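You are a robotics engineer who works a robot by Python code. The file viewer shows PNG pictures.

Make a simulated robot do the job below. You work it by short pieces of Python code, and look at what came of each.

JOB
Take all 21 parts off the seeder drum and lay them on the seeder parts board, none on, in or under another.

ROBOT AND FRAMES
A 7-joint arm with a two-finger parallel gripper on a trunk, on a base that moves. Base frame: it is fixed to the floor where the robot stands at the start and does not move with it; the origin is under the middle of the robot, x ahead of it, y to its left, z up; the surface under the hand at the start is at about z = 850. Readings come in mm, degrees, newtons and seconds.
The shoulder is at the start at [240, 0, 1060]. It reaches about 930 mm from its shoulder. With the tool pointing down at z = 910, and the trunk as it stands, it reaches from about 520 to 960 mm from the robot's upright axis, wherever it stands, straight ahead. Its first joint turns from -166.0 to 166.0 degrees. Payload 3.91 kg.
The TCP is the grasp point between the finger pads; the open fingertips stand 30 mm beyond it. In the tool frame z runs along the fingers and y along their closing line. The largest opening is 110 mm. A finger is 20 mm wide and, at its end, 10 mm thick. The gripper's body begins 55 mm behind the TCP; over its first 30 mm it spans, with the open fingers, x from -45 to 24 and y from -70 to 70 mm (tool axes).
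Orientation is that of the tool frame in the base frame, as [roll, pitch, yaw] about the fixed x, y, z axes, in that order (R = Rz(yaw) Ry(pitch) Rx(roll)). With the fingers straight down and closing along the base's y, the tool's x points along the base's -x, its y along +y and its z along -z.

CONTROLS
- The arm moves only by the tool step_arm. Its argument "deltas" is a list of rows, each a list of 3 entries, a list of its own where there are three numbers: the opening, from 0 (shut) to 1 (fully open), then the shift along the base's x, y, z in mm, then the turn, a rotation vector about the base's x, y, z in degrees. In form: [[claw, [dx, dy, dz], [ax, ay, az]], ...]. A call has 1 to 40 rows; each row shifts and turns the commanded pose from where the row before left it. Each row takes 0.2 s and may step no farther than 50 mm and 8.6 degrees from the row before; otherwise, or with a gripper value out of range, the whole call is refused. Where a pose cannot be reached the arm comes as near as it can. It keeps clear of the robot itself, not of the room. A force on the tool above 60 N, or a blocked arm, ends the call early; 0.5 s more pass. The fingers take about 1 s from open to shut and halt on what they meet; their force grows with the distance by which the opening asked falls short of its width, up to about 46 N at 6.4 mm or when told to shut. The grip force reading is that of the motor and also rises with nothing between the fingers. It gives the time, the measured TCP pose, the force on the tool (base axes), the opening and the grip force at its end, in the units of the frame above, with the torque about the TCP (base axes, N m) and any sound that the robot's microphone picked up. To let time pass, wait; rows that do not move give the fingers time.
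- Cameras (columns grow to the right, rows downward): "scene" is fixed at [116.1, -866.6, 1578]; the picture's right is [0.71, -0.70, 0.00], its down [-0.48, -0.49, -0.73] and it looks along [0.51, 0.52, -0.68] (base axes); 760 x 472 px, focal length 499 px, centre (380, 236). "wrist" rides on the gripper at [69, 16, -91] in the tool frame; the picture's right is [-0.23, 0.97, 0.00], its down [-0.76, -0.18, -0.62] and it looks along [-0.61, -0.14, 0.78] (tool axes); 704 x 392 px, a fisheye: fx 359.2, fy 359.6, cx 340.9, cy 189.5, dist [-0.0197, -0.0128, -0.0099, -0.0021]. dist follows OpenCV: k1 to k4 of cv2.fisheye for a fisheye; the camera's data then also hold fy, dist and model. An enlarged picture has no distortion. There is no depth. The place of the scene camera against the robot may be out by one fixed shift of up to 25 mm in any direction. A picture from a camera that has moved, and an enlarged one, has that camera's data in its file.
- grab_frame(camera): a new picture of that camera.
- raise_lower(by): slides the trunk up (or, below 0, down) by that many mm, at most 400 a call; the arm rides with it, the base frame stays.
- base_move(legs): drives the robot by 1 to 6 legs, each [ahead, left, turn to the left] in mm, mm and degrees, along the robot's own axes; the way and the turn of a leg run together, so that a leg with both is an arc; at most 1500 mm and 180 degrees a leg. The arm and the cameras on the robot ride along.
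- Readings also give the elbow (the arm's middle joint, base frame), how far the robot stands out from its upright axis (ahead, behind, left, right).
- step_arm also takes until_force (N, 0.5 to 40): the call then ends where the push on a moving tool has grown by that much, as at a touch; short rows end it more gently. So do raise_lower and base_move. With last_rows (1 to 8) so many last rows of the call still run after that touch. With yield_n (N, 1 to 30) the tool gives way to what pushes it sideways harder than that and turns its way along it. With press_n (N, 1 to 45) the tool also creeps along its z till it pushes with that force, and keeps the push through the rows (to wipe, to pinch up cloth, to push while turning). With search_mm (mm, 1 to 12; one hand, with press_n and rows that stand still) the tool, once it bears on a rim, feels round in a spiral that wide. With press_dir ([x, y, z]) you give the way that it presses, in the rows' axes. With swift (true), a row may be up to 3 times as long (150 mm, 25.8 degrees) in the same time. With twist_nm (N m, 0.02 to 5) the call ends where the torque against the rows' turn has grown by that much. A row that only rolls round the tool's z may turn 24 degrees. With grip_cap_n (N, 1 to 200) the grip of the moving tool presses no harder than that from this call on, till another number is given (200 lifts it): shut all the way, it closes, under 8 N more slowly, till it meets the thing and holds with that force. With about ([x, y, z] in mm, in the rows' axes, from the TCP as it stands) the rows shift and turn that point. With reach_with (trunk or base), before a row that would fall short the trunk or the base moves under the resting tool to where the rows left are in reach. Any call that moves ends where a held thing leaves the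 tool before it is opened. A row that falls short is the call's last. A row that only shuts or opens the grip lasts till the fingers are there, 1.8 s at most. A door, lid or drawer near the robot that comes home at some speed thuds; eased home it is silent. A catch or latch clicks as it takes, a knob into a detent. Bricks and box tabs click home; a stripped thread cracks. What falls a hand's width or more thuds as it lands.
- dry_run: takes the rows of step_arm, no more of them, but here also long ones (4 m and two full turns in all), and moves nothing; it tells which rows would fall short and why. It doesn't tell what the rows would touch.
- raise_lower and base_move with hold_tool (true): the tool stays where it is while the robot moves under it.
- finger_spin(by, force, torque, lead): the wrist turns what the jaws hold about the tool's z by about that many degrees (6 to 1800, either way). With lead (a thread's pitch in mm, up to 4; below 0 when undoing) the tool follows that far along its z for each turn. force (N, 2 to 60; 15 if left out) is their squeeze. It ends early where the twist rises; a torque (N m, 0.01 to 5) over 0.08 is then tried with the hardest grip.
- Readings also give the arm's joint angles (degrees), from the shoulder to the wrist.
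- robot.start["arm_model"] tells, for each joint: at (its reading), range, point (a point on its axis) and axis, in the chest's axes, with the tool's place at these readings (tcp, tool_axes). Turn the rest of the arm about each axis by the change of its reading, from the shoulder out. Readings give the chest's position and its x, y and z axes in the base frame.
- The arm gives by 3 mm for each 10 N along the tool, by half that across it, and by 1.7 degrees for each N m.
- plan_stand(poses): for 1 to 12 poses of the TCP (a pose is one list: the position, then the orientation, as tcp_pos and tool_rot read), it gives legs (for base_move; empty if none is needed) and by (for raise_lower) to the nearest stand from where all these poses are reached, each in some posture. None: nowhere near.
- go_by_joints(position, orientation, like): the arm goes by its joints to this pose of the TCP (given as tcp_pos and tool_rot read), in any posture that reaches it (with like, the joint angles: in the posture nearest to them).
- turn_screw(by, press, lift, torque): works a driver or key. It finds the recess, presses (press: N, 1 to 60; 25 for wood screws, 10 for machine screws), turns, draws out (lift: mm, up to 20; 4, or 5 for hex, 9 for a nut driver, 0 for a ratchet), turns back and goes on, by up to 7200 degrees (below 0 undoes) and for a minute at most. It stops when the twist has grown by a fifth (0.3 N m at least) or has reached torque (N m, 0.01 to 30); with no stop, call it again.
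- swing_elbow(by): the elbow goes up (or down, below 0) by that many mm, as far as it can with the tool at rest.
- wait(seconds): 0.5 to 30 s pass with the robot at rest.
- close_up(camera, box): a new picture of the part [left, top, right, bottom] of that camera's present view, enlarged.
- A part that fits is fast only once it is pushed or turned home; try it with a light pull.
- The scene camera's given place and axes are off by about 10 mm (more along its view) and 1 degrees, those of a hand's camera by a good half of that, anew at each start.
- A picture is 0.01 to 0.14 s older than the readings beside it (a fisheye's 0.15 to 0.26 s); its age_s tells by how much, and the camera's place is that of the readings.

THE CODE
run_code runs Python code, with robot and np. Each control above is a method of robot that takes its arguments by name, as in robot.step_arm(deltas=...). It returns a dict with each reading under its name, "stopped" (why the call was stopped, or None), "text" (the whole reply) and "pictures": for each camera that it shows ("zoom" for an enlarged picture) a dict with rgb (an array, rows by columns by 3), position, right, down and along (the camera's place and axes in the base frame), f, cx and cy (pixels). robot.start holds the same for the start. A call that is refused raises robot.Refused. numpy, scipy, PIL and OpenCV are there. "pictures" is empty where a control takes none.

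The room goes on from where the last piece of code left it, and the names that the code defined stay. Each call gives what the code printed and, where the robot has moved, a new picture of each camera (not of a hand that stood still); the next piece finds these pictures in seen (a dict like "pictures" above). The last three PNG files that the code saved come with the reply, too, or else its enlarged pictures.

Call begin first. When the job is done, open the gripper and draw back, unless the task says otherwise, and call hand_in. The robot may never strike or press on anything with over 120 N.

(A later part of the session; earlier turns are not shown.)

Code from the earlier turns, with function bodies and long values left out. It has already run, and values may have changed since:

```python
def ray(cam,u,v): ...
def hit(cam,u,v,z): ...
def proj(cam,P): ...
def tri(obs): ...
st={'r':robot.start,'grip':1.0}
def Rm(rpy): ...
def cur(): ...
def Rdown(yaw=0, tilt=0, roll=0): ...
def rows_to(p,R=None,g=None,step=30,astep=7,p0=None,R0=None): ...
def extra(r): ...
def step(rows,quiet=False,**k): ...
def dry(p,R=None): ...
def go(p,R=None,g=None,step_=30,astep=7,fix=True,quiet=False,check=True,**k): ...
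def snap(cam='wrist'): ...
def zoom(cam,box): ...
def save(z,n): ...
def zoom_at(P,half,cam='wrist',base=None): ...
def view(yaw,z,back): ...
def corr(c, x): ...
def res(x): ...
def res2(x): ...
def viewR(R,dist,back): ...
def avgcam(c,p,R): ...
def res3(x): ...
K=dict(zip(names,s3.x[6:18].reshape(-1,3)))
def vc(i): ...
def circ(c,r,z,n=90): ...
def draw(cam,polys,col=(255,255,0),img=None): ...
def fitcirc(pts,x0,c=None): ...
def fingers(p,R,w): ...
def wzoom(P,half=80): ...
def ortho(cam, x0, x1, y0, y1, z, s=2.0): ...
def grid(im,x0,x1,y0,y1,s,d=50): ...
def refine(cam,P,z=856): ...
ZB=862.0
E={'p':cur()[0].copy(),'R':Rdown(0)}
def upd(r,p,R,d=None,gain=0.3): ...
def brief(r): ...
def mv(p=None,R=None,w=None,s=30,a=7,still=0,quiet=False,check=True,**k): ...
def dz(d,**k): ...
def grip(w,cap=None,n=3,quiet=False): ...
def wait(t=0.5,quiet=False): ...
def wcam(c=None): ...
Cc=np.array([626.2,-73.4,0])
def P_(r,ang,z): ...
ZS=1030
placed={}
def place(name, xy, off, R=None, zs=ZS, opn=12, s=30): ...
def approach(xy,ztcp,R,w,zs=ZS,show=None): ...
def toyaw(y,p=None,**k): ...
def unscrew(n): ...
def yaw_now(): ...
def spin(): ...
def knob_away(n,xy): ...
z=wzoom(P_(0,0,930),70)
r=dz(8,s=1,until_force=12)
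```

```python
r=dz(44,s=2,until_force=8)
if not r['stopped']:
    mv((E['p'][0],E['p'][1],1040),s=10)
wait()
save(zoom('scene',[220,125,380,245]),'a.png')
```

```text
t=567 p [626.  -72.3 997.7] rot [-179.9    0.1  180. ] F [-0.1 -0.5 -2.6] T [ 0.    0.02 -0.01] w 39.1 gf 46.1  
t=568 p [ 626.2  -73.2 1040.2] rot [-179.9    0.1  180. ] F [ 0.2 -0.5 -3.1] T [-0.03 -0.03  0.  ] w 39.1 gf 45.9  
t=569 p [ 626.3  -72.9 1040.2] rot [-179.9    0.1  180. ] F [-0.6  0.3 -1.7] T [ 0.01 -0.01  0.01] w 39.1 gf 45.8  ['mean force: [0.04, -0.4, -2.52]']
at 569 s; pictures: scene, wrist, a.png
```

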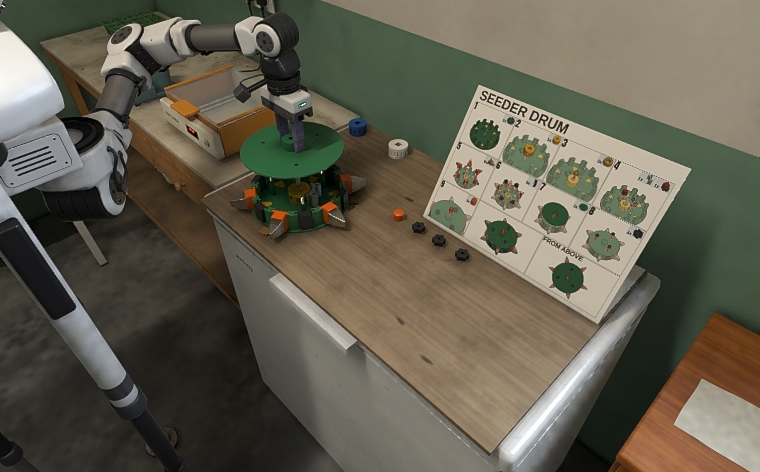

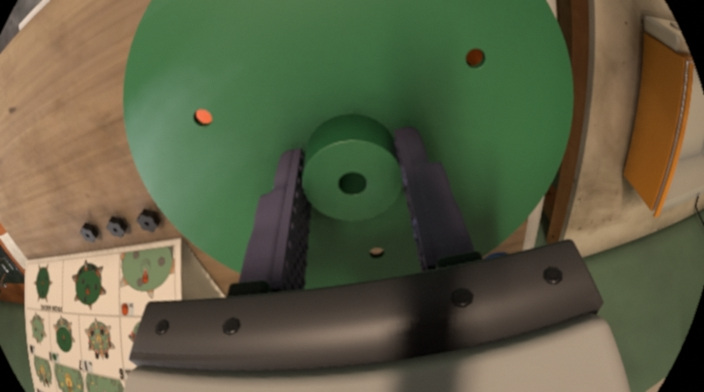

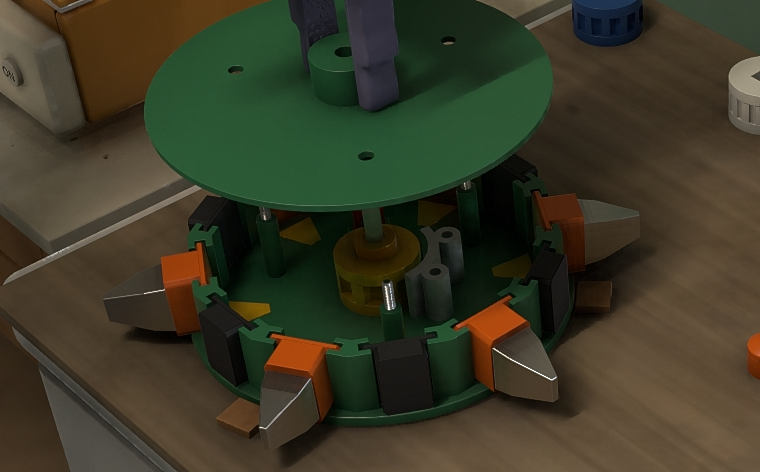

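```python
print(dry((590,-612,895),Rdown(0))['text'])
place('cover',(590,-612),36,Rdown(0),zs=1040,s=22)
print(st['r']['joint angles'],st['r']['elbow'])
```

```text
every row is in reach
Traceback (most recent call last):
  File "code34", line 3, in <module>
    place('cover',(590,-612),36,Rdown(0),zs=1040,s=22)
    ~~~~~^^^^^^^^^^^^^^^^^^^^^^^^^^^^^^^^^^^^^^^^^^^^^
  File "code19", line 8, in place
    r=mv((xy[0],xy[1],zs),R,s=s,a=6,quiet=True)
  File "code16", line 27, in mv
    if 'every row is in reach' not in dr['text']: raise RuntimeError('dry: '+dr['text'])
                                                  ^^^^^^^^^^^^^^^^^^^^^^^^^^^^^^^^^^^^^^
RuntimeError: dry: would fall short: row 13 (row 13: the arm is stretched; short by 7.0 mm and 0.0 degrees; the last pose is in reach with the trunk moved by 50.0 mm; with reach_with the robot looks for a place from which the rows are in reach)
at 569 s; pictures: scene, wrist
```

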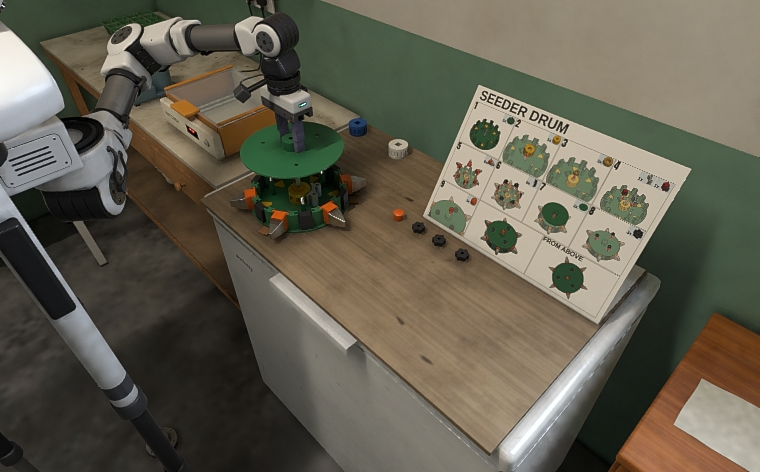

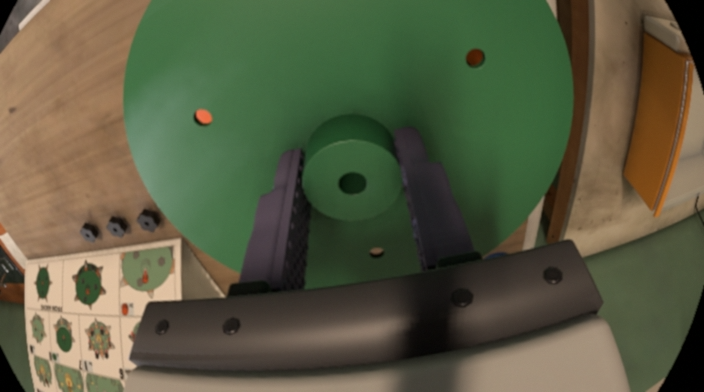

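```python
mv((590,-380,1040),Rdown(0),s=22)
mv((586,-450,965),s=20)
place('cover',(586,-610),36,Rdown(0),zs=960,s=20)
print(st['r']['joint angles'],st['r']['elbow'])
```

```text
t=572 p [ 592.7 -381.  1041.7] rot [-179.9    0.1 -179.9] F [-0.3 -0.3 -1.9] T [0.01 0.02 0.  ] w 39.1 gf 46.3  
t=574 p [ 584.5 -450.3  965.7] rot [-179.9    0.1  180. ] F [-0.4  0.2 -2.1] T [-0.03 -0.03  0.01] w 39.1 gf 45.8  
t=581 p [ 585.9 -609.6  896.4] rot [-179.9    0.1  180. ] F [-0.8 -0.2 -2.5] T [ 0.02 -0.04  0.  ] w 39.1 gf 46.2 STOP: stopped in row 10: the force on the tool changed by as much as was asked; the commanded po 
touch at 896.4087006968292 expected 898.0
t=582 p [ 585.9 -609.6  896.4] rot [-179.9    0.1  180. ] F [ 0.  -0.4 -0.8] T [-0.04  0.02 -0.01] w 51.2 gf 0.1  ['mean force: [0.1, -0.12, -0.49]']
[43.5, 101.7, 97.4, 34.0, 77.3, 95.5, 102.7] [472.3, -267.3, 1130.2]
at 584 s; pictures: scene, wrist
```

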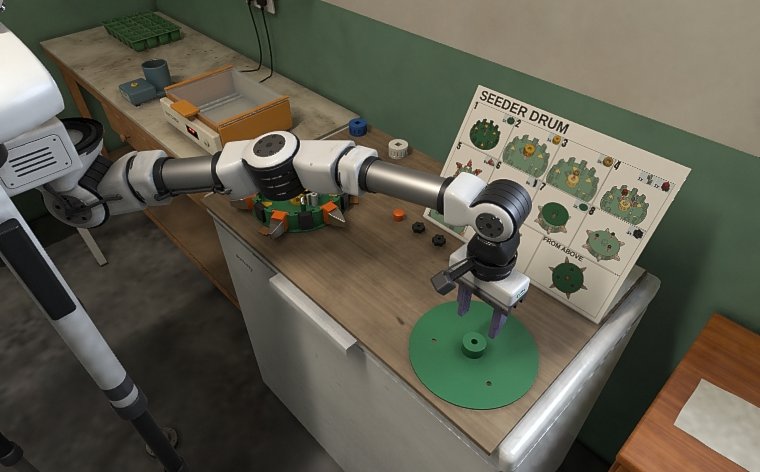

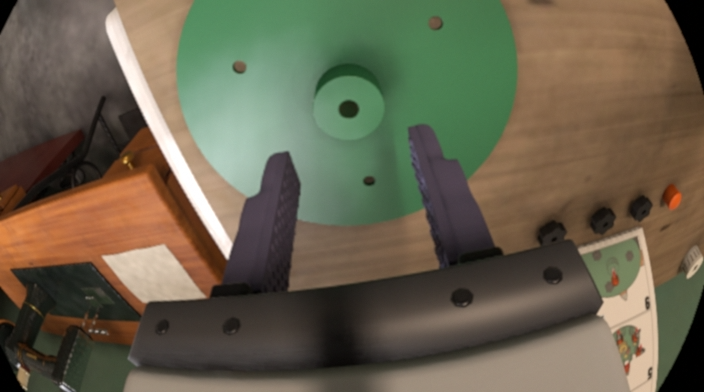

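```python
mv((590,-420,1040),w=110)
V={}
def look(name,R,target,dist=150,back=70,half=135):
    p=np.array(target)-R[:,2]*dist+R@np.array([back,10,0])
    mv(p,R,quiet=True); wait(quiet=True)
    V[name]=wzoom(target,half); V[name+'f']=wcam(); print(name,E['p'],st['r']['joint angles'])
    return V[name]
save(look('top',Rdown(0,30),P_(0,0,905),150,70),'a.png')
save(look('y0',Rdown(0),P_(0,0,905),140,55),'b.png')
save(look('y90',Rdown(90),P_(0,0,905),140,55),'c.png')
```

```text
t=586 p [ 591.6 -420.7 1039.4] rot [-180.     0.3 -180. ] F [-0.6  0.5 -0.1] T [ 0.01 -0.03  0.04] w 109.6 gf 0.0  
top [ 640.7   -63.61 1070.2 ] [-42.4, 108.0, 78.4, 94.0, 44.3, 115.7, 116.8]
y0 [ 571.14  -63.22 1045.06] [-59.4, 110.6, 66.4, 126.7, 59.6, 95.4, 106.8]
y90 [ 616.59 -128.49 1044.91] [-45.6, 113.1, 73.3, 116.0, 61.9, 93.4, 15.3]
at 595 s; pictures: scene, wrist, a.png, b.png, c.png
```

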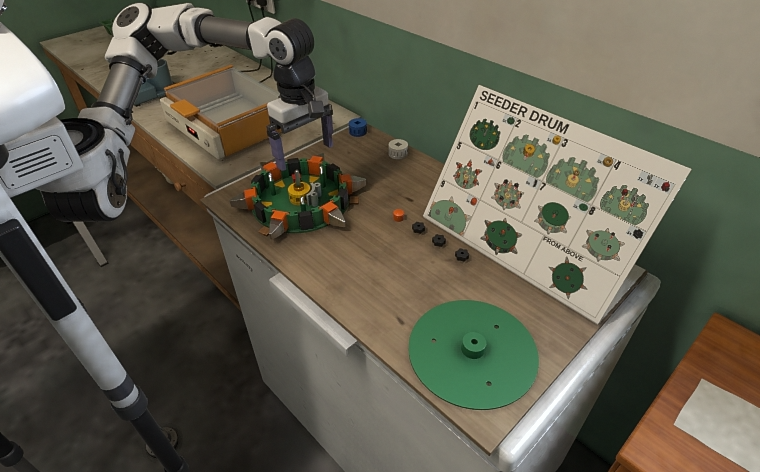

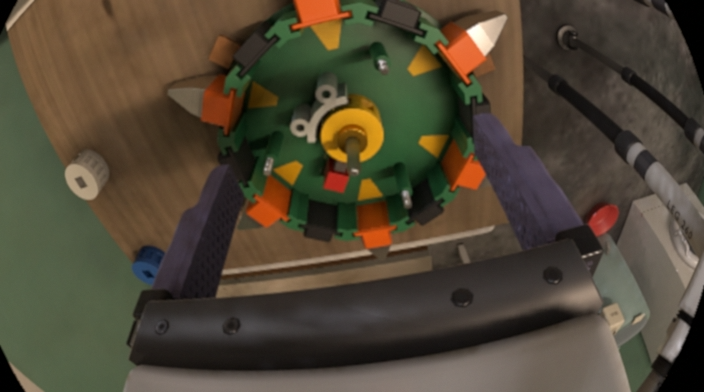

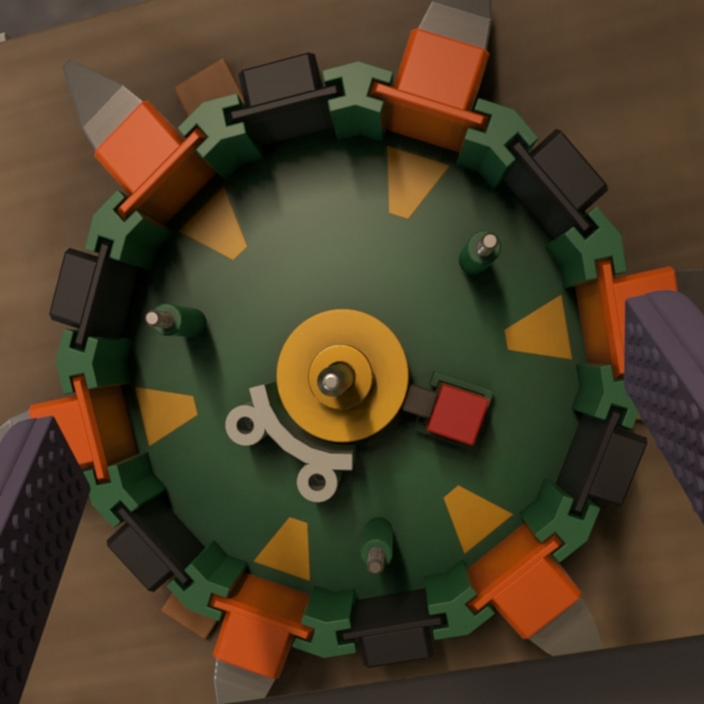

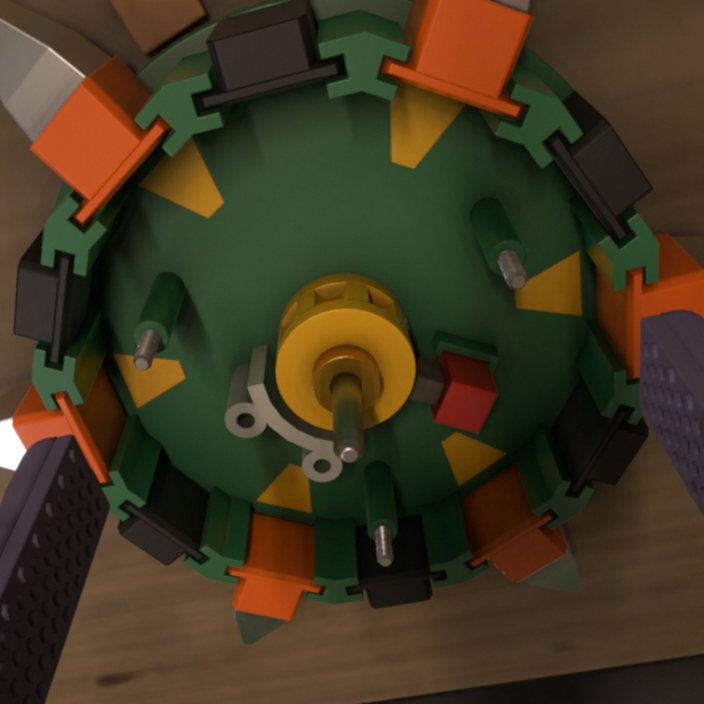

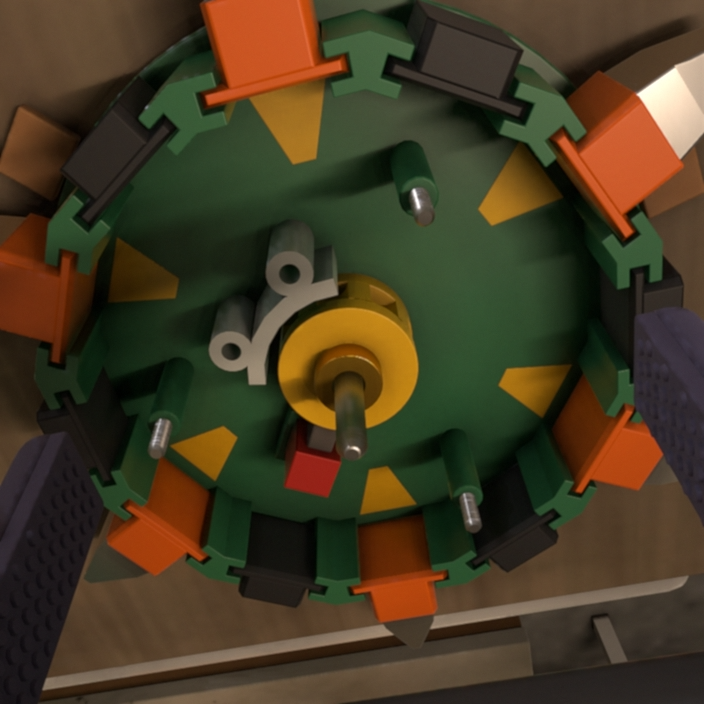

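```python
T,Y0,Y9=V['top'],V['y0'],V['y90']
def pol(P): d=P[:2]-Cc[:2]; return round(np.linalg.norm(d),1),round(np.degrees(np.arctan2(d[1],d[0])),1)
pts={'eyeA':[(246,425),(246,421),(289,273)],'eyeB':[(317,482),(322,465),(232,351)],'roller':[(343,376),(346,368),(348,366)],'ring':[(340,376),(348,383),(348,384)],'axle':[(329,383),(348,454),(352,451)],
'red1':[(442,382),(447,376),(340,461)],'red2':[(490,397),(496,391),(327,497)],'red3':[(476,445),(478,433),(283,487)],'red4':[(427,431),(433,418),(291,452)],
'beakc':[(96,154),(31,146),(682,165)],'flange':[(124,220),(81,224),(558,132)],'stud2':[(152,319),(141,363),(424,220)],'floor':[(247,245),(224,207),(479,209)]}
for n,l in pts.items():
    P,e=tri([(c,*uv) for c,uv in zip((T,Y0,Y9),l) if uv]); print(n,P,e,pol(P))
o=ortho(T,Cc[0]-135,Cc[0]+135,Cc[1]-135,Cc[1]+135,907,4)
save(grid(o,Cc[0]-135,Cc[0]+135,Cc[1]-135,Cc[1]+135,4,20),'a.png')
save(zoom('scene',[225,145,375,240]),'b.png')
```

```text
eyeA [ 636.31 -113.82  899.18] [0.67 0.54 0.47] (np.float64(41.7), np.float64(-76.0))
eyeB [662.76 -91.24 899.18] [0.24 0.25 0.2 ] (np.float64(40.7), np.float64(-26.0))
roller [625.38 -73.76 895.16] [0.33 0.59 0.5 ] (np.float64(0.9), np.float64(-156.2))
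ring [625.22 -73.53 906.77] [0.66 0.53 0.45] (np.float64(1.0), np.float64(-172.6))
axle [625.4  -74.44 948.34] [0.2  0.26 0.19] (np.float64(1.3), np.float64(-127.8))
red1 [635.08 -38.31 900.45] [0.71 0.88 1.13] (np.float64(36.2), np.float64(75.8))
red2 [644.07 -22.42 901.25] [0.9  0.39 0.72] (np.float64(54.0), np.float64(70.7))
red3 [660.29 -30.68 901.06] [0.9  0.59 0.41] (np.float64(54.7), np.float64(51.4))
red4 [652.05 -46.33 899.78] [0.77 0.69 1.41] (np.float64(37.4), np.float64(46.3))
beakc [ 528.6  -135.07  930.61] [7.49 3.93 4.46] (np.float64(115.5), np.float64(-147.7))
flange [ 552.3  -140.03  906.87] [1.1  0.55 1.62] (np.float64(99.5), np.float64(-138.0))
stud2 [ 592.08 -131.91  927.15] [0.09 0.32 0.37] (np.float64(67.7), np.float64(-120.2))
floor [ 568.45 -105.36  863.33] [3.62 2.38 2.43] (np.float64(66.0), np.float64(-151.0))
at 595 s; pictures: a.png, b.png
```

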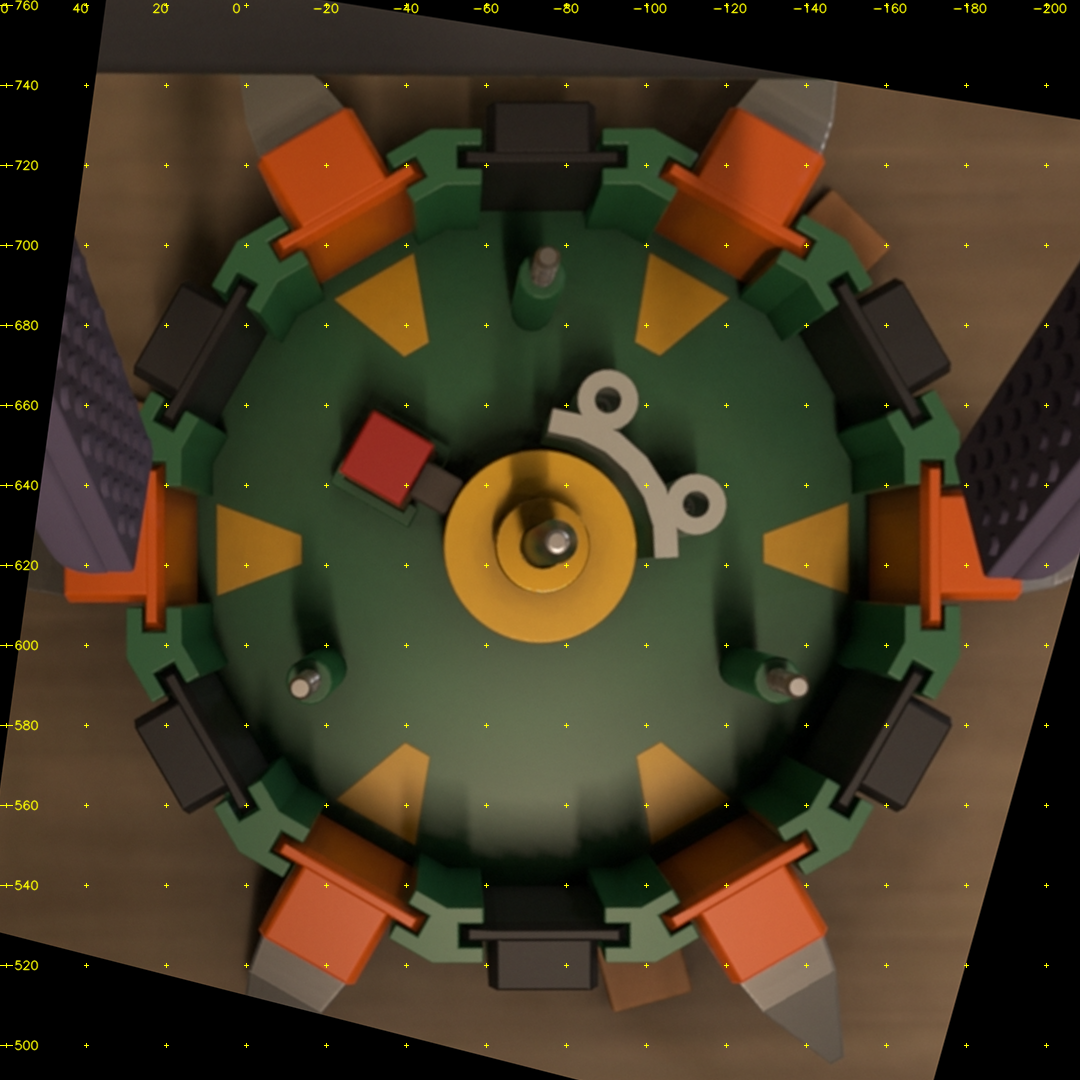

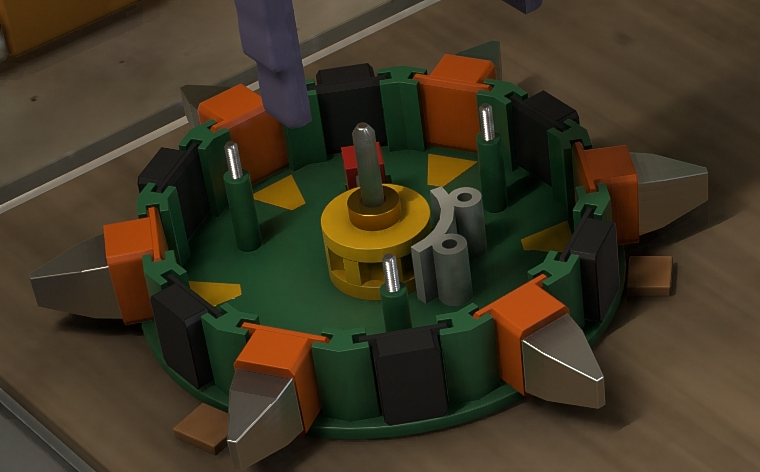

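```python
Cc=np.array([625.8,-73.7,0])
def relax(n=2):
    for i in range(n):
        r=wait(quiet=True); F=np.array(r.get('mean force',r['contact_force']))
        if np.linalg.norm(F[:2])<1.5: break
        d=np.clip(np.r_[F[:2]*0.14,0],-1.2,1.2); 
        p=E['p']+d; rr=robot.step_arm(deltas=[[st['grip'],d.tolist(),[0,0,0]],[st['grip'],[0,0,0],[0,0,0]]]); st['r']=rr; E['p']=p
        print('relax',F,d)
def goto_over(xy,yaw,w,zs=ZS):
    if E['p'][2]<zs-1: mv((E['p'][0],E['p'][1],zs),s=25,quiet=True)
    st['grip']=w/110
    toyaw(yaw,p=(xy[0],xy[1],zs))
a=300; P=P_(103.5,a,919)
goto_over(P,30,27)
approach(P,919,Rdown(30),27)
wait(quiet=True)
z=wzoom(P_(103.5,a,900),70); save(z,'b.png')
grip(0,cap=25,n=4); relax()
r=dz(8,s=1,until_force=12)
wait()
save(zoom('scene',[270,150,390,225]),'a.png')
```

```text
t=602 p [ 678.  -163.1  918.7] rot [-180.    -0.1 -149.9] F [-0.4  0.9 -0.6] T [-0.01  0.    0.02] w 26.9 gf 0.0  
t=604 p [ 677.8 -162.7  918.7] rot [ 179.8    0.1 -150.2] F [ 0.4 -0.2 -0.4] T [-0.03  0.    0.04] w 15.7 gf 22.3  ['mean force: [-0.21, 0.86, 0.03]']
t=607 p [ 677.3 -164.2  926.6] rot [ 179.7    0.  -150.1] F [ 1.   4.7 -1.4] T [ 0.09 -0.01  0.05] w 15.7 gf 22.5  
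t=607 p [ 677.3 -164.3  926.6] rot [ 179.7    0.1 -150.1] F [ 0.4  4.4 -0.9] T [ 0.07 -0.02  0.06] w 15.7 gf 22.6  ['mean force: [-0.48, 4.59, -1.48]']
at 607 s; pictures: scene, wrist, b.png, a.png
```

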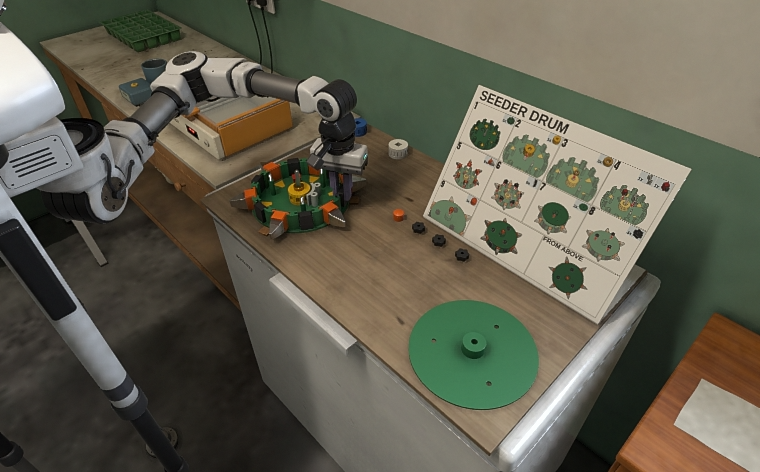

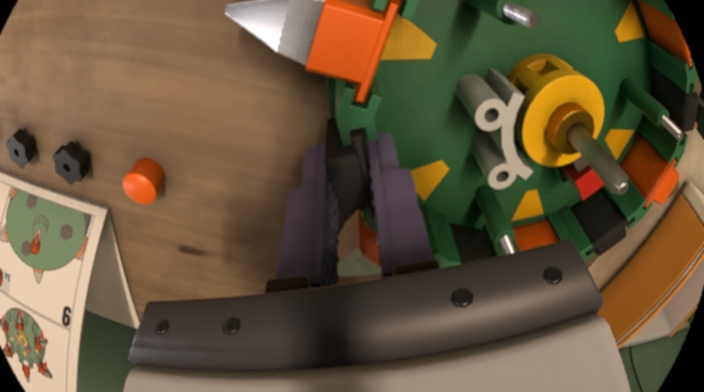

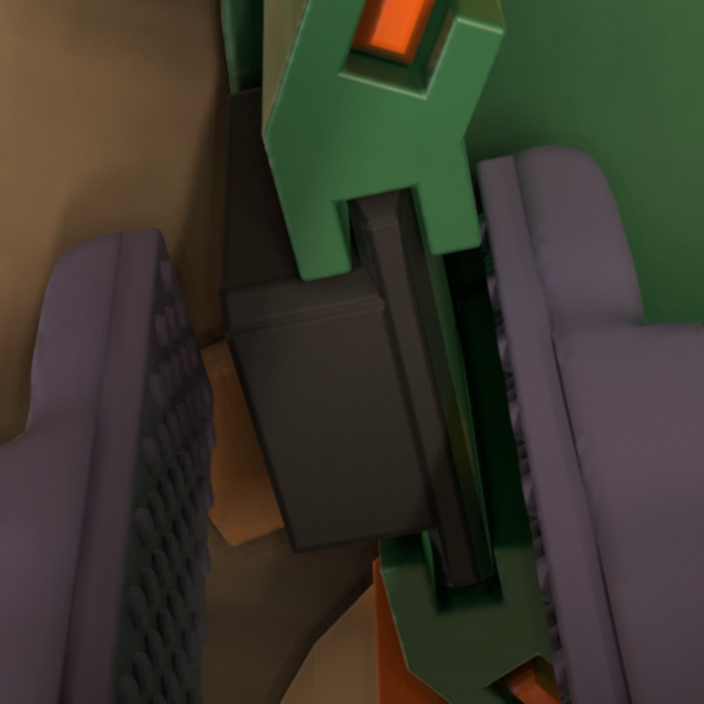

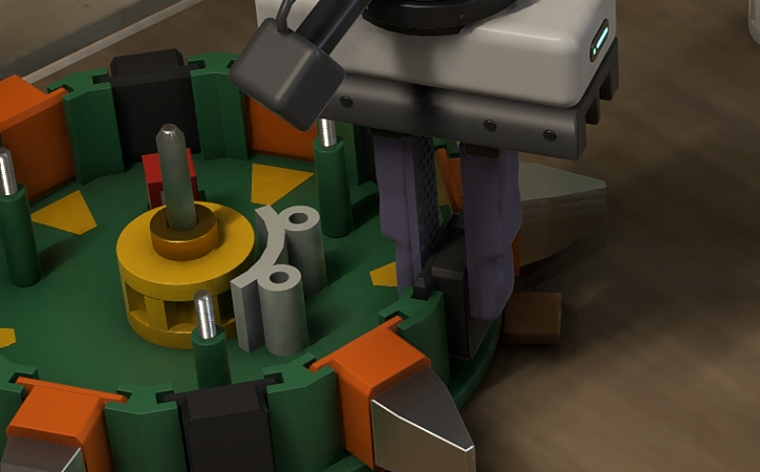

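```python
def place(name,xy,off,yaw=0,zs=1015,opn=12,rng=6,up=50):
    if E['p'][2]<zs-1: mv((E['p'][0],E['p'][1],zs),s=20,quiet=True)
    w0=st['r']['width']
    r=toyaw(yaw,p=(xy[0],xy[1],zs))
    if r['stopped'] or abs(r['width']-w0)>2: raise RuntimeError('carry %s %s'%(w0,r['width']))
    r=mv((xy[0],xy[1],ZB+off+45),s=20,quiet=True)
    if r['stopped']: raise RuntimeError('descent')
    r=mv((xy[0],xy[1],ZB+off+rng),s=5,until_force=5,quiet=True)
    if r['stopped']: raise RuntimeError('early touch')
    r=mv((xy[0],xy[1],ZB+off-rng-1),s=1,until_force=3,quiet=True)
    if not r['stopped']: brief(r); raise RuntimeError('no touch')
    print('touch at %.1f expected %.1f'%(E['p'][2],ZB+off))
    w=st['r']['width']
    grip(w+opn,n=4)
    placed[name]=np.array(xy)
    dz(30,s=5,quiet=True)
    dz(up-10,s=20,quiet=True)
relax()
r=dz(40,s=2,until_force=10)
assert not r['stopped']
wait()
save(zoom('scene',[290,140,380,215]),'b.png')
place('blank300',(690,-475),51,0,rng=8)
save(wzoom((690,-475,880),80),'a.png')
```

```text
relax [-0.14  4.62 -1.12] [-0.02  0.65  0.  ]
t=613 p [ 677.5 -165.1  966.2] rot [ 180.     0.  -150.2] F [ 0.2 -0.1 -0.2] T [0.   0.01 0.  ] w 15.7 gf 22.1  
t=613 p [ 677.7 -165.   966. ] rot [ 180.     0.  -150.2] F [-0.2  0.  -0.5] T [-0.04  0.03  0.01] w 15.7 gf 21.8  ['mean force: [-0.11, -0.03, -0.03]']
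t=623 p [ 690.7 -474.6  909.9] rot [-179.8   -0.2 -179.9] F [ 0.  -0.3 -0.4] T [ 0.   -0.02 -0.01] w 15.7 gf 22.5 STOP: stopped in row 13: the force on the tool changed by as much as was asked; the commanded po 
touch at 909.9 expected 913.0
t=624 p [ 690.4 -474.8  909.9] rot [-179.8   -0.2 -179.9] F [ 0.3  0.  -0.5] T [-0.01 -0.01  0.  ] w 27.4 gf 0.1  ['mean force: [0.19, 0.11, 0.03]']
at 627 s; pictures: scene, wrist, b.png, a.png
```

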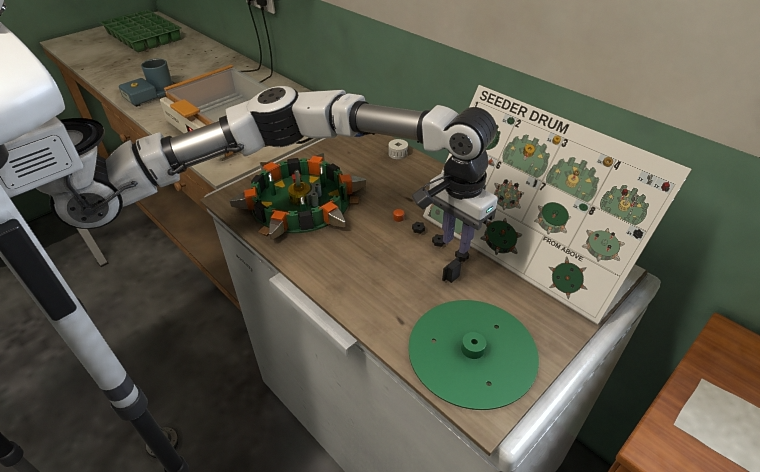

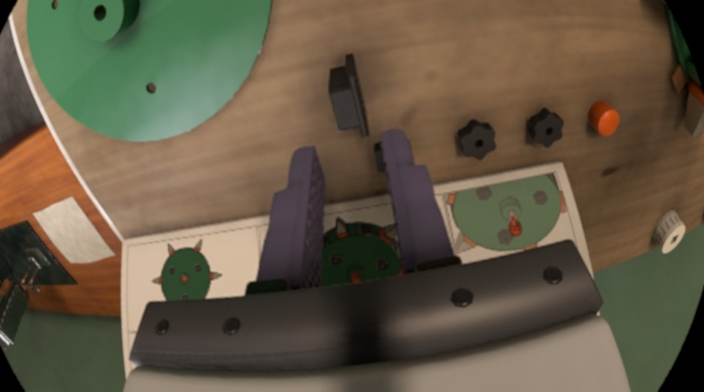

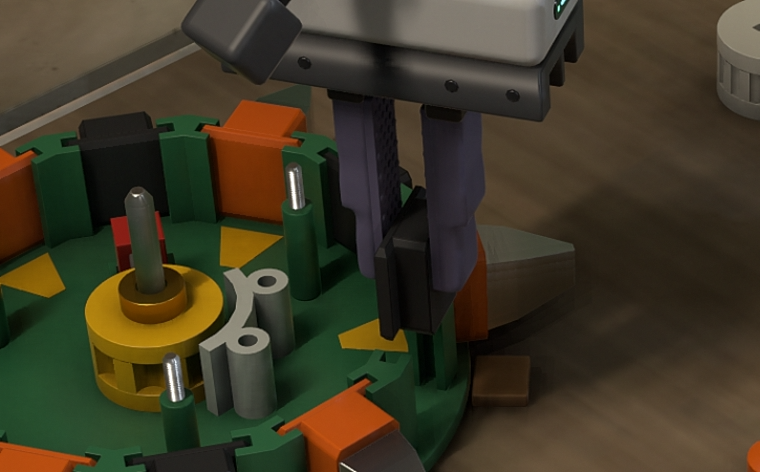

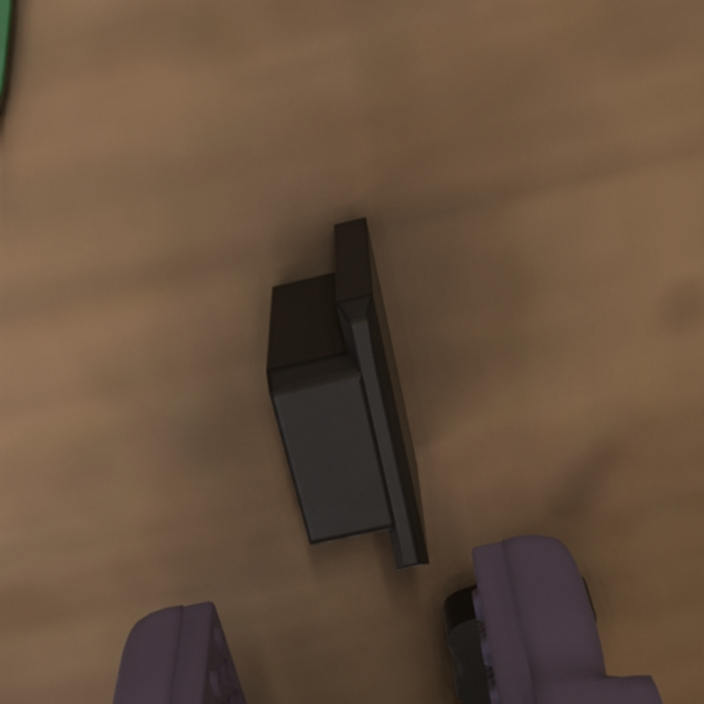

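```python
def pull(h,first=8,fmax=12):
    r=dz(first,s=1,until_force=fmax,quiet=True)
    if r['stopped']: raise RuntimeError('stuck at first')
    relax()
    left=h-first
    while left>0:
        d=min(left,20); r=dz(d,s=2,until_force=10,quiet=True); left-=d
        if r['stopped']: raise RuntimeError('stuck')
        if left>0: relax(1)
    brief(r)
def blank(a,yaw,xy):
    P=P_(103.3,a,919)
    goto_over(P,yaw,28,zs=1015)
    approach(P,919,Rdown(yaw),28,zs=1015)
    r=grip(0,cap=25,n=4)
    assert 13<r['width']<18
    relax()
    pull(48)
    assert 13<st['r']['width']<18
    place('blank%d'%a,xy,48.5,0)
blank(0,90,(690,-431))
blank(240,-30,(690,-387))
save(zoom('scene',[225,140,520,320]),'a.png')
```

```text
t=636 p [729.8 -75.3 921.3] rot [179.9   0.1 -90.4] F [-1.3 -1.  -0.4] T [ 0.    0.   -0.03] w 27.4 gf 0.0  
t=638 p [729.3 -75.1 921.4] rot [179.7   0.1 -90.4] F [-2.8 -1.3  0.2] T [-0.01  0.01  0.03] w 15.5 gf 22.3  ['mean force: [-1.26, -0.32, -0.1]']
relax [-2.16 -1.13 -0.41] [-0.3  -0.16  0.  ]
t=647 p [727.6 -74.8 967.3] rot [179.8   0.1 -90.4] F [0.4 0.3 0.6] T [-0.02  0.    0.01] w 15.5 gf 21.8  
t=657 p [ 691.9 -431.1  911.7] rot [-179.9    0.2 -180. ] F [-0.4  0.1 -0.7] T [0.01 0.   0.  ] w 15.5 gf 21.8 STOP: stopped in row 9: the force on the tool changed by as much as was asked; the commanded pos 
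touch at 911.7 expected 910.5
t=658 p [ 692.1 -431.4  911. ] rot [-179.9    0.1 -180. ] F [-0.3  0.8 -0.2] T [ 0.02 -0.03  0.01] w 27.5 gf 0.1  ['mean force: [-0.1, 0.0, 0.1]']
t=668 p [ 572.7 -163.8  918.3] rot [180.    0.  149.6] F [0.3 0.6 0.6] T [ 0.02 -0.01 -0.02] w 27.5 gf 0.1  
t=670 p [ 572.8 -163.6  918.3] rot [180.   0. 150.] F [-0.5  0.3  0.8] T [0.   0.04 0.01] w 15.4 gf 21.8  ['mean force: [-0.01, -0.17, 0.3]']
t=678 p [ 575.2 -161.   965.3] rot [180.    0.1 150. ] F [-0.3 -0.5 -1.5] T [-0.01 -0.02  0.01] w 15.4 gf 22.3  
t=687 p [ 690.8 -387.4  909.2] rot [-179.9   -0.2 -179.7] F [ 0.3 -0.1  1.1] T [ 0.02  0.   -0.02] w 15.4 gf 22.0 STOP: stopped in row 10: the force on the tool changed by as much as was asked; the commanded po 
touch at 909.2 expected 910.5
t=688 p [ 690.6 -387.7  909.2] rot [-179.9   -0.2 -179.7] F [-0.1 -0.3  0.9] T [-0.01  0.01 -0.01] w 27.3 gf 0.0  ['mean force: [-0.1, 0.11, -0.1]']
at 691 s; pictures: scene, wrist, a.png
```

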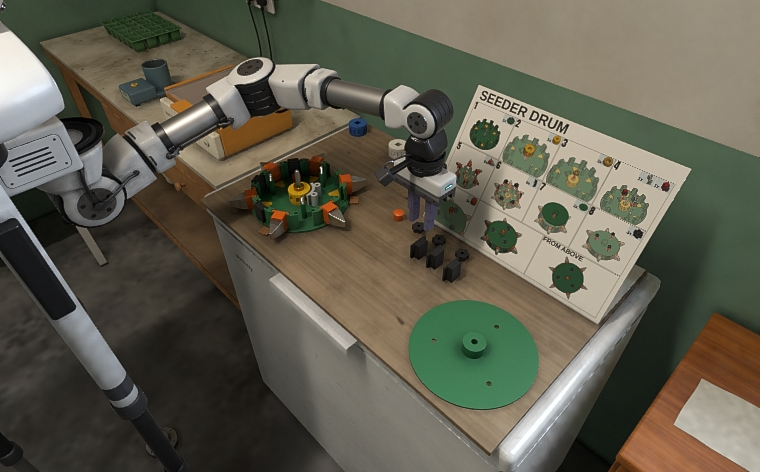

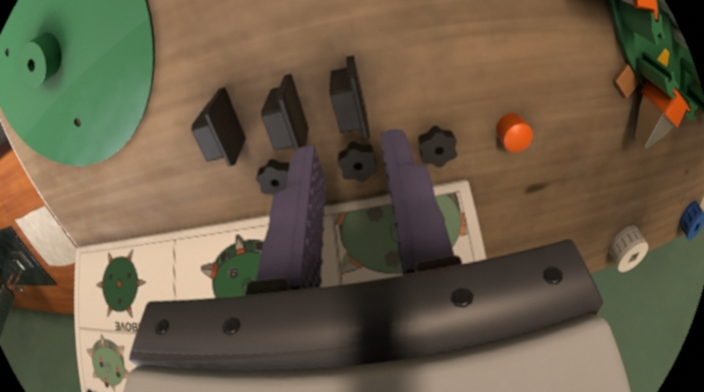

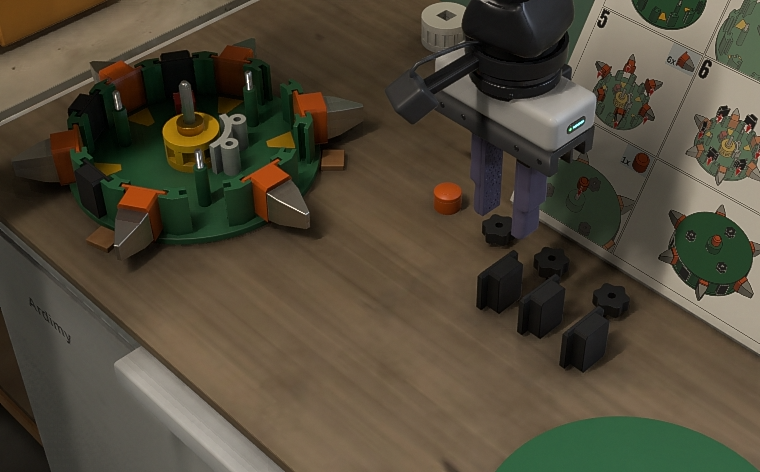

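```python
blank(180,90,(690,-343))
blank(120,30,(690,-299))
blank(60,-30,(690,-255))
save(zoom('scene',[225,140,520,320]),'a.png')
```

```text
t=699 p [523.1 -73.1 918.4] rot [179.9   0.1 -90.5] F [-0.9  0.   0.6] T [ 0.   -0.03 -0.01] w 27.3 gf 0.0  
t=701 p [522.6 -73.2 917.4] rot [179.8   0.1 -90.4] F [-0.4 -0.1  0.7] T [0.02 0.06 0.01] w 15.5 gf 22.9  ['mean force: [-0.63, 0.1, 0.05]']
relax [-2.8 -0.4 -0.3] [-0.39 -0.06  0.  ]
t=710 p [523.9 -73.5 967.2] rot [179.8   0.2 -90.4] F [ 0.2  0.1 -1.2] T [-0.03 -0.02 -0.02] w 15.5 gf 22.4  
t=720 p [ 689.5 -341.9  910.8] rot [-179.8    0.  -179.7] F [0.9 0.6 0.8] T [ 0.   -0.02  0.01] w 15.5 gf 22.7 STOP: stopped in row 10: the force on the tool changed by as much as was asked; the commanded po 
touch at 910.8 expected 910.5
t=721 p [ 689.5 -341.9  910.8] rot [-179.8    0.  -179.7] F [ 0.4 -0.1 -0.9] T [-0.01 -0.02 -0.01] w 27.7 gf 0.1  ['mean force: [0.15, -0.23, 0.22]']
t=732 p [574.2  15.  918.3] rot [ 180.     0.3 -150. ] F [-1.  -0.7  0. ] T [ 0.02  0.   -0.03] w 27.7 gf 0.0  
t=734 p [573.8  14.9 918.2] rot [ 179.9    0.3 -149.8] F [0.2 0.6 0.1] T [-0.01  0.   -0.01] w 15.6 gf 21.7  ['mean force: [-0.17, 0.14, 0.16]']
relax [-1.97  3.13 -1.29] [-0.28  0.44  0.  ]
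relax [-1.69  2.94 -1.32] [-0.24  0.41  0.  ]
relax [-1.57  2.33 -0.72] [-0.22  0.33  0.  ]
t=744 p [572.4  16.1 967.4] rot [ 179.9    0.3 -149.8] F [-0.2  0.3 -0.1] T [ 0.02  0.01 -0.01] w 15.6 gf 21.9  
t=753 p [ 691.4 -298.9  910.7] rot [179.8   0.  179.9] F [-0.6  1.1  0.8] T [-0.01 -0.03  0.04] w 15.6 gf 21.6 STOP: stopped in row 8: the force on the tool changed by as much as was asked; the commanded pos 
touch at 910.7 expected 910.5
t=754 p [ 691.4 -298.9  910.7] rot [179.8   0.  179.9] F [ 0.4  0.2 -0.2] T [0.01 0.   0.02] w 27.2 gf 0.1  ['mean force: [0.13, 0.47, -0.03]']
t=765 p [678.3  14.8 918.6] rot [-179.9   -0.2  149.8] F [ 0.4 -0.3 -0.4] T [ 0.    0.   -0.01] w 27.2 gf 0.0  
t=766 p [678.8  15.9 918. ] rot [-179.9   -0.4  150. ] F [-0.9  0.5 -0.4] T [-0.02  0.02 -0.01] w 15.5 gf 22.7  ['mean force: [0.55, 0.79, -0.04]']
relax [ 1.68  2.75 -1.17] [0.24 0.39 0.  ]
relax [ 1.48  2.91 -0.85] [0.21 0.41 0.  ]
t=776 p [677.7  16.8 967.1] rot [180.   -0.4 150. ] F [-0.8  0.2 -0.3] T [-0.02  0.    0.  ] w 15.5 gf 22.4  
t=785 p [ 689.6 -256.2  910.7] rot [180.    0.4 179.8] F [0.3 0.  0.7] T [-0.01  0.02 -0.04] w 15.5 gf 22.7 STOP: stopped in row 7: the force on the tool changed by as much as was asked; the commanded pos 
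touch at 910.7 expected 910.5
t=786 p [ 689.6 -256.2  910.7] rot [180.    0.4 179.8] F [ 0.4  0.2 -0.5] T [ 0.01 -0.01 -0.01] w 27.4 gf 0.0  ['mean force: [-0.01, -0.15, 0.27]']
at 788 s; pictures: scene, wrist, a.png
```

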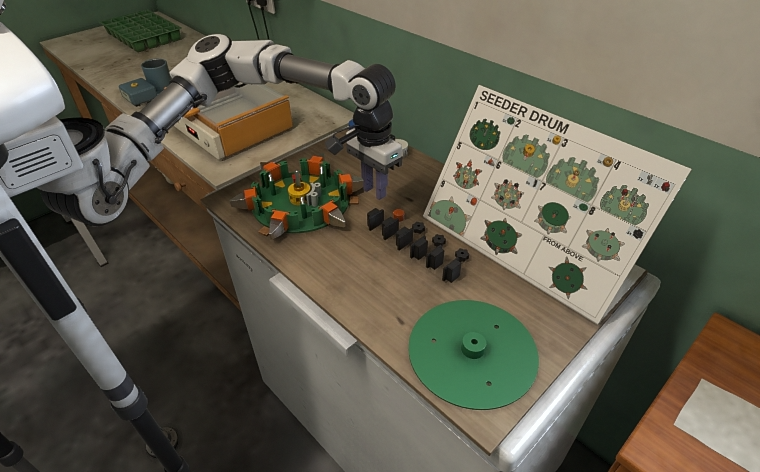

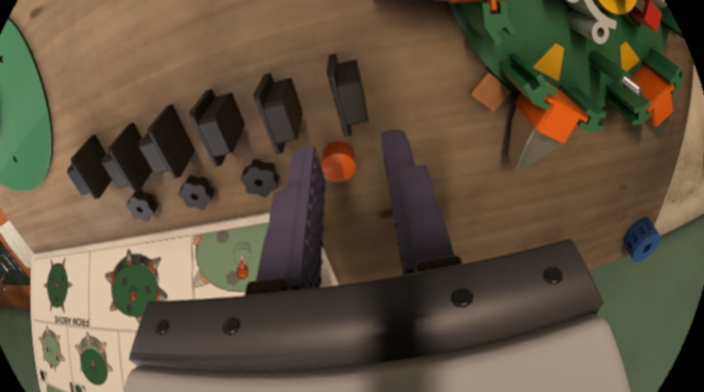

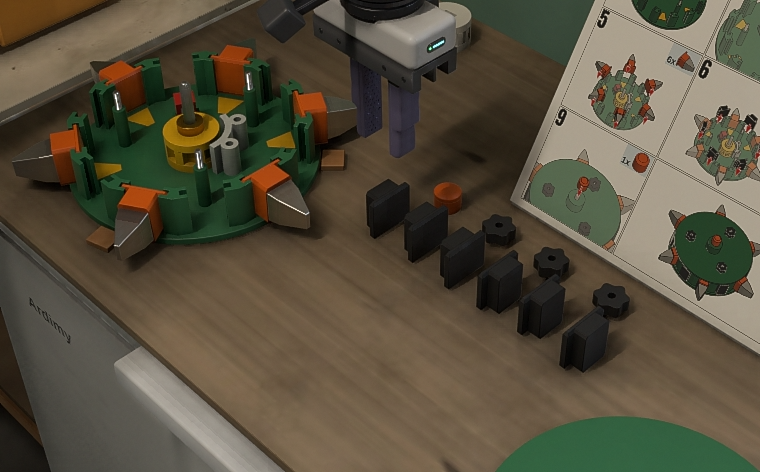

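```python
def beak_out(a,yaw,show=False):
    P=P_(117.5,a,915)
    goto_over(P,yaw,42,zs=1015)
    approach(P,915,Rdown(yaw),42,zs=1015)
    if show:
        wait(quiet=True); save(wzoom(P_(117,a,900),80),'b.png')
    r=grip(0,cap=30,n=4)
    assert 22<r['width']<30
    relax()
    pull(48)
    assert 22<st['r']['width']<30
beak_out(-30,-30,True)
wait()
save(zoom('scene',[310,135,400,205]),'a.png')
```

```text
t=795 p [ 725.6 -132.5  914.8] rot [-180.    -0.3  150.3] F [-0.6  0.2 -0.1] T [ 0.01 -0.01  0.  ] w 42.6 gf 0.0  
t=798 p [ 725.8 -132.2  915.1] rot [179.8  -0.1 150.3] F [ 0.3  0.2 -0.3] T [ 0.02 -0.01  0.  ] w 26.8 gf 27.5  ['mean force: [0.24, 0.29, 0.08]']
relax [-2.39  2.04 -1.49] [-0.33  0.29  0.  ]
relax [-2.32  2.14 -1.59] [-0.32  0.3   0.  ]
relax [ 1.76  1.78 -0.74] [0.25 0.25 0.  ]
t=808 p [ 727.6 -131.1  961.5] rot [179.8  -0.1 150.4] F [ 0.1  0.1 -0.2] T [ 0.   -0.02  0.01] w 26.8 gf 27.1  
t=808 p [ 727.6 -131.1  961.4] rot [179.8  -0.1 150.4] F [-0.1  0.2  0.3] T [ 0.   -0.02 -0.01] w 26.8 gf 27.0  ['mean force: [-0.02, -0.01, -0.18]']
at 808 s; pictures: scene, wrist, b.png, a.png
```

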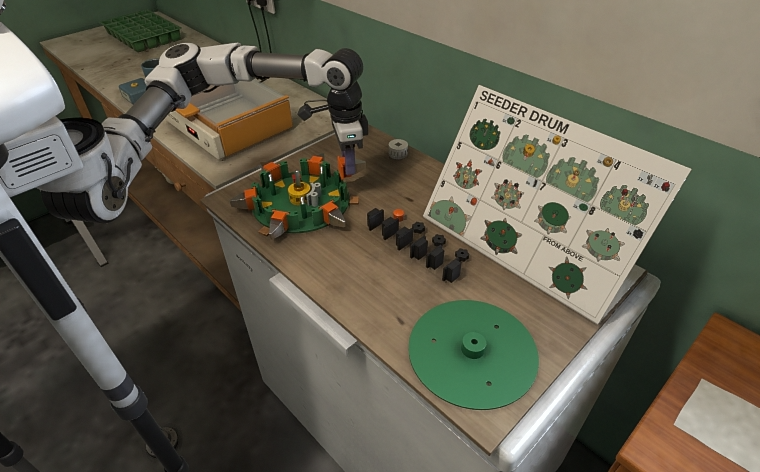

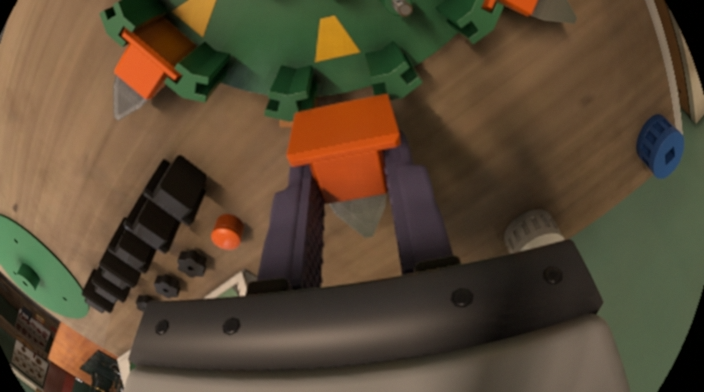

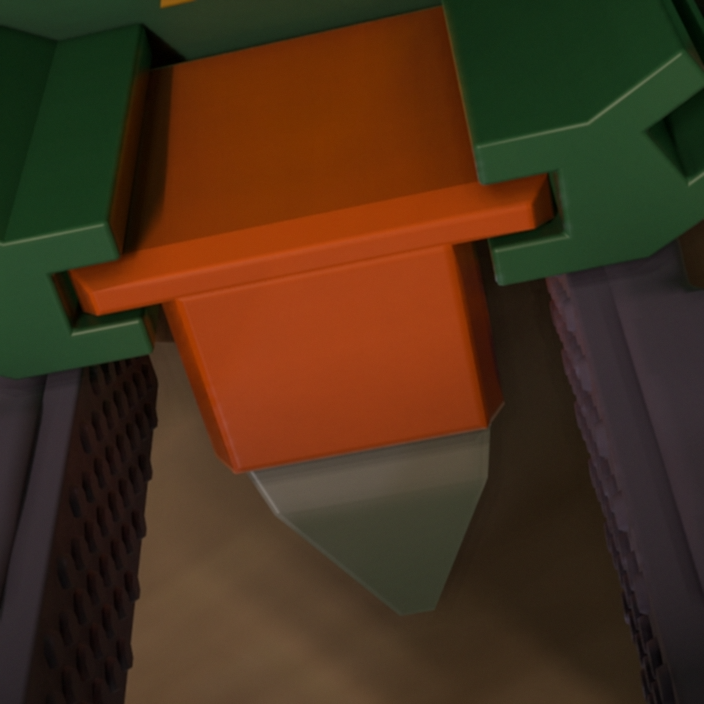

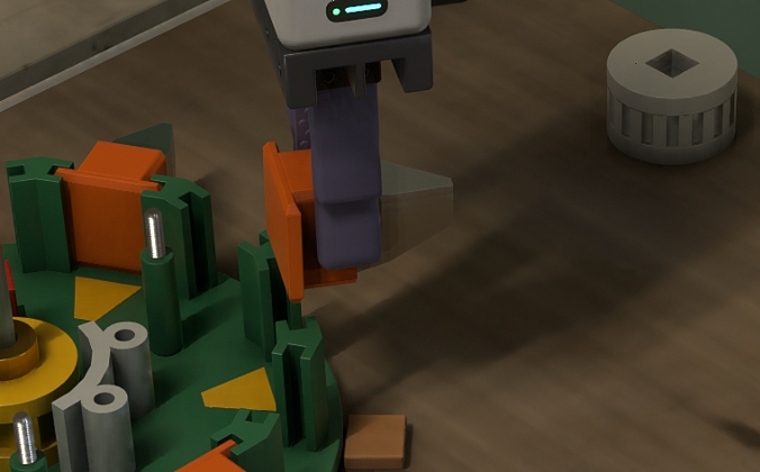

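```python
place('beak-30',(615,-455),44.5,0)
save(wzoom((620,-455,880),80),'a.png')
save(zoom('scene',[380,240,480,320]),'b.png')
```

```text
t=818 p [ 615.8 -454.8  906.6] rot [-179.8    0.   179.4] F [-0.6  0.1 -0.5] T [-0.02 -0.01  0.  ] w 26.8 gf 27.0 STOP: stopped in row 11: the force on the tool changed by as much as was asked; the commanded po 
touch at 906.6 expected 906.5
t=819 p [ 614.4 -455.3  906.1] rot [-179.8    0.   179.4] F [-0.5 -0.2  0.9] T [ 0.    0.   -0.01] w 39.0 gf 0.1  ['mean force: [0.16, -0.06, 0.26]']
at 821 s; pictures: scene, wrist, a.png, b.png
```

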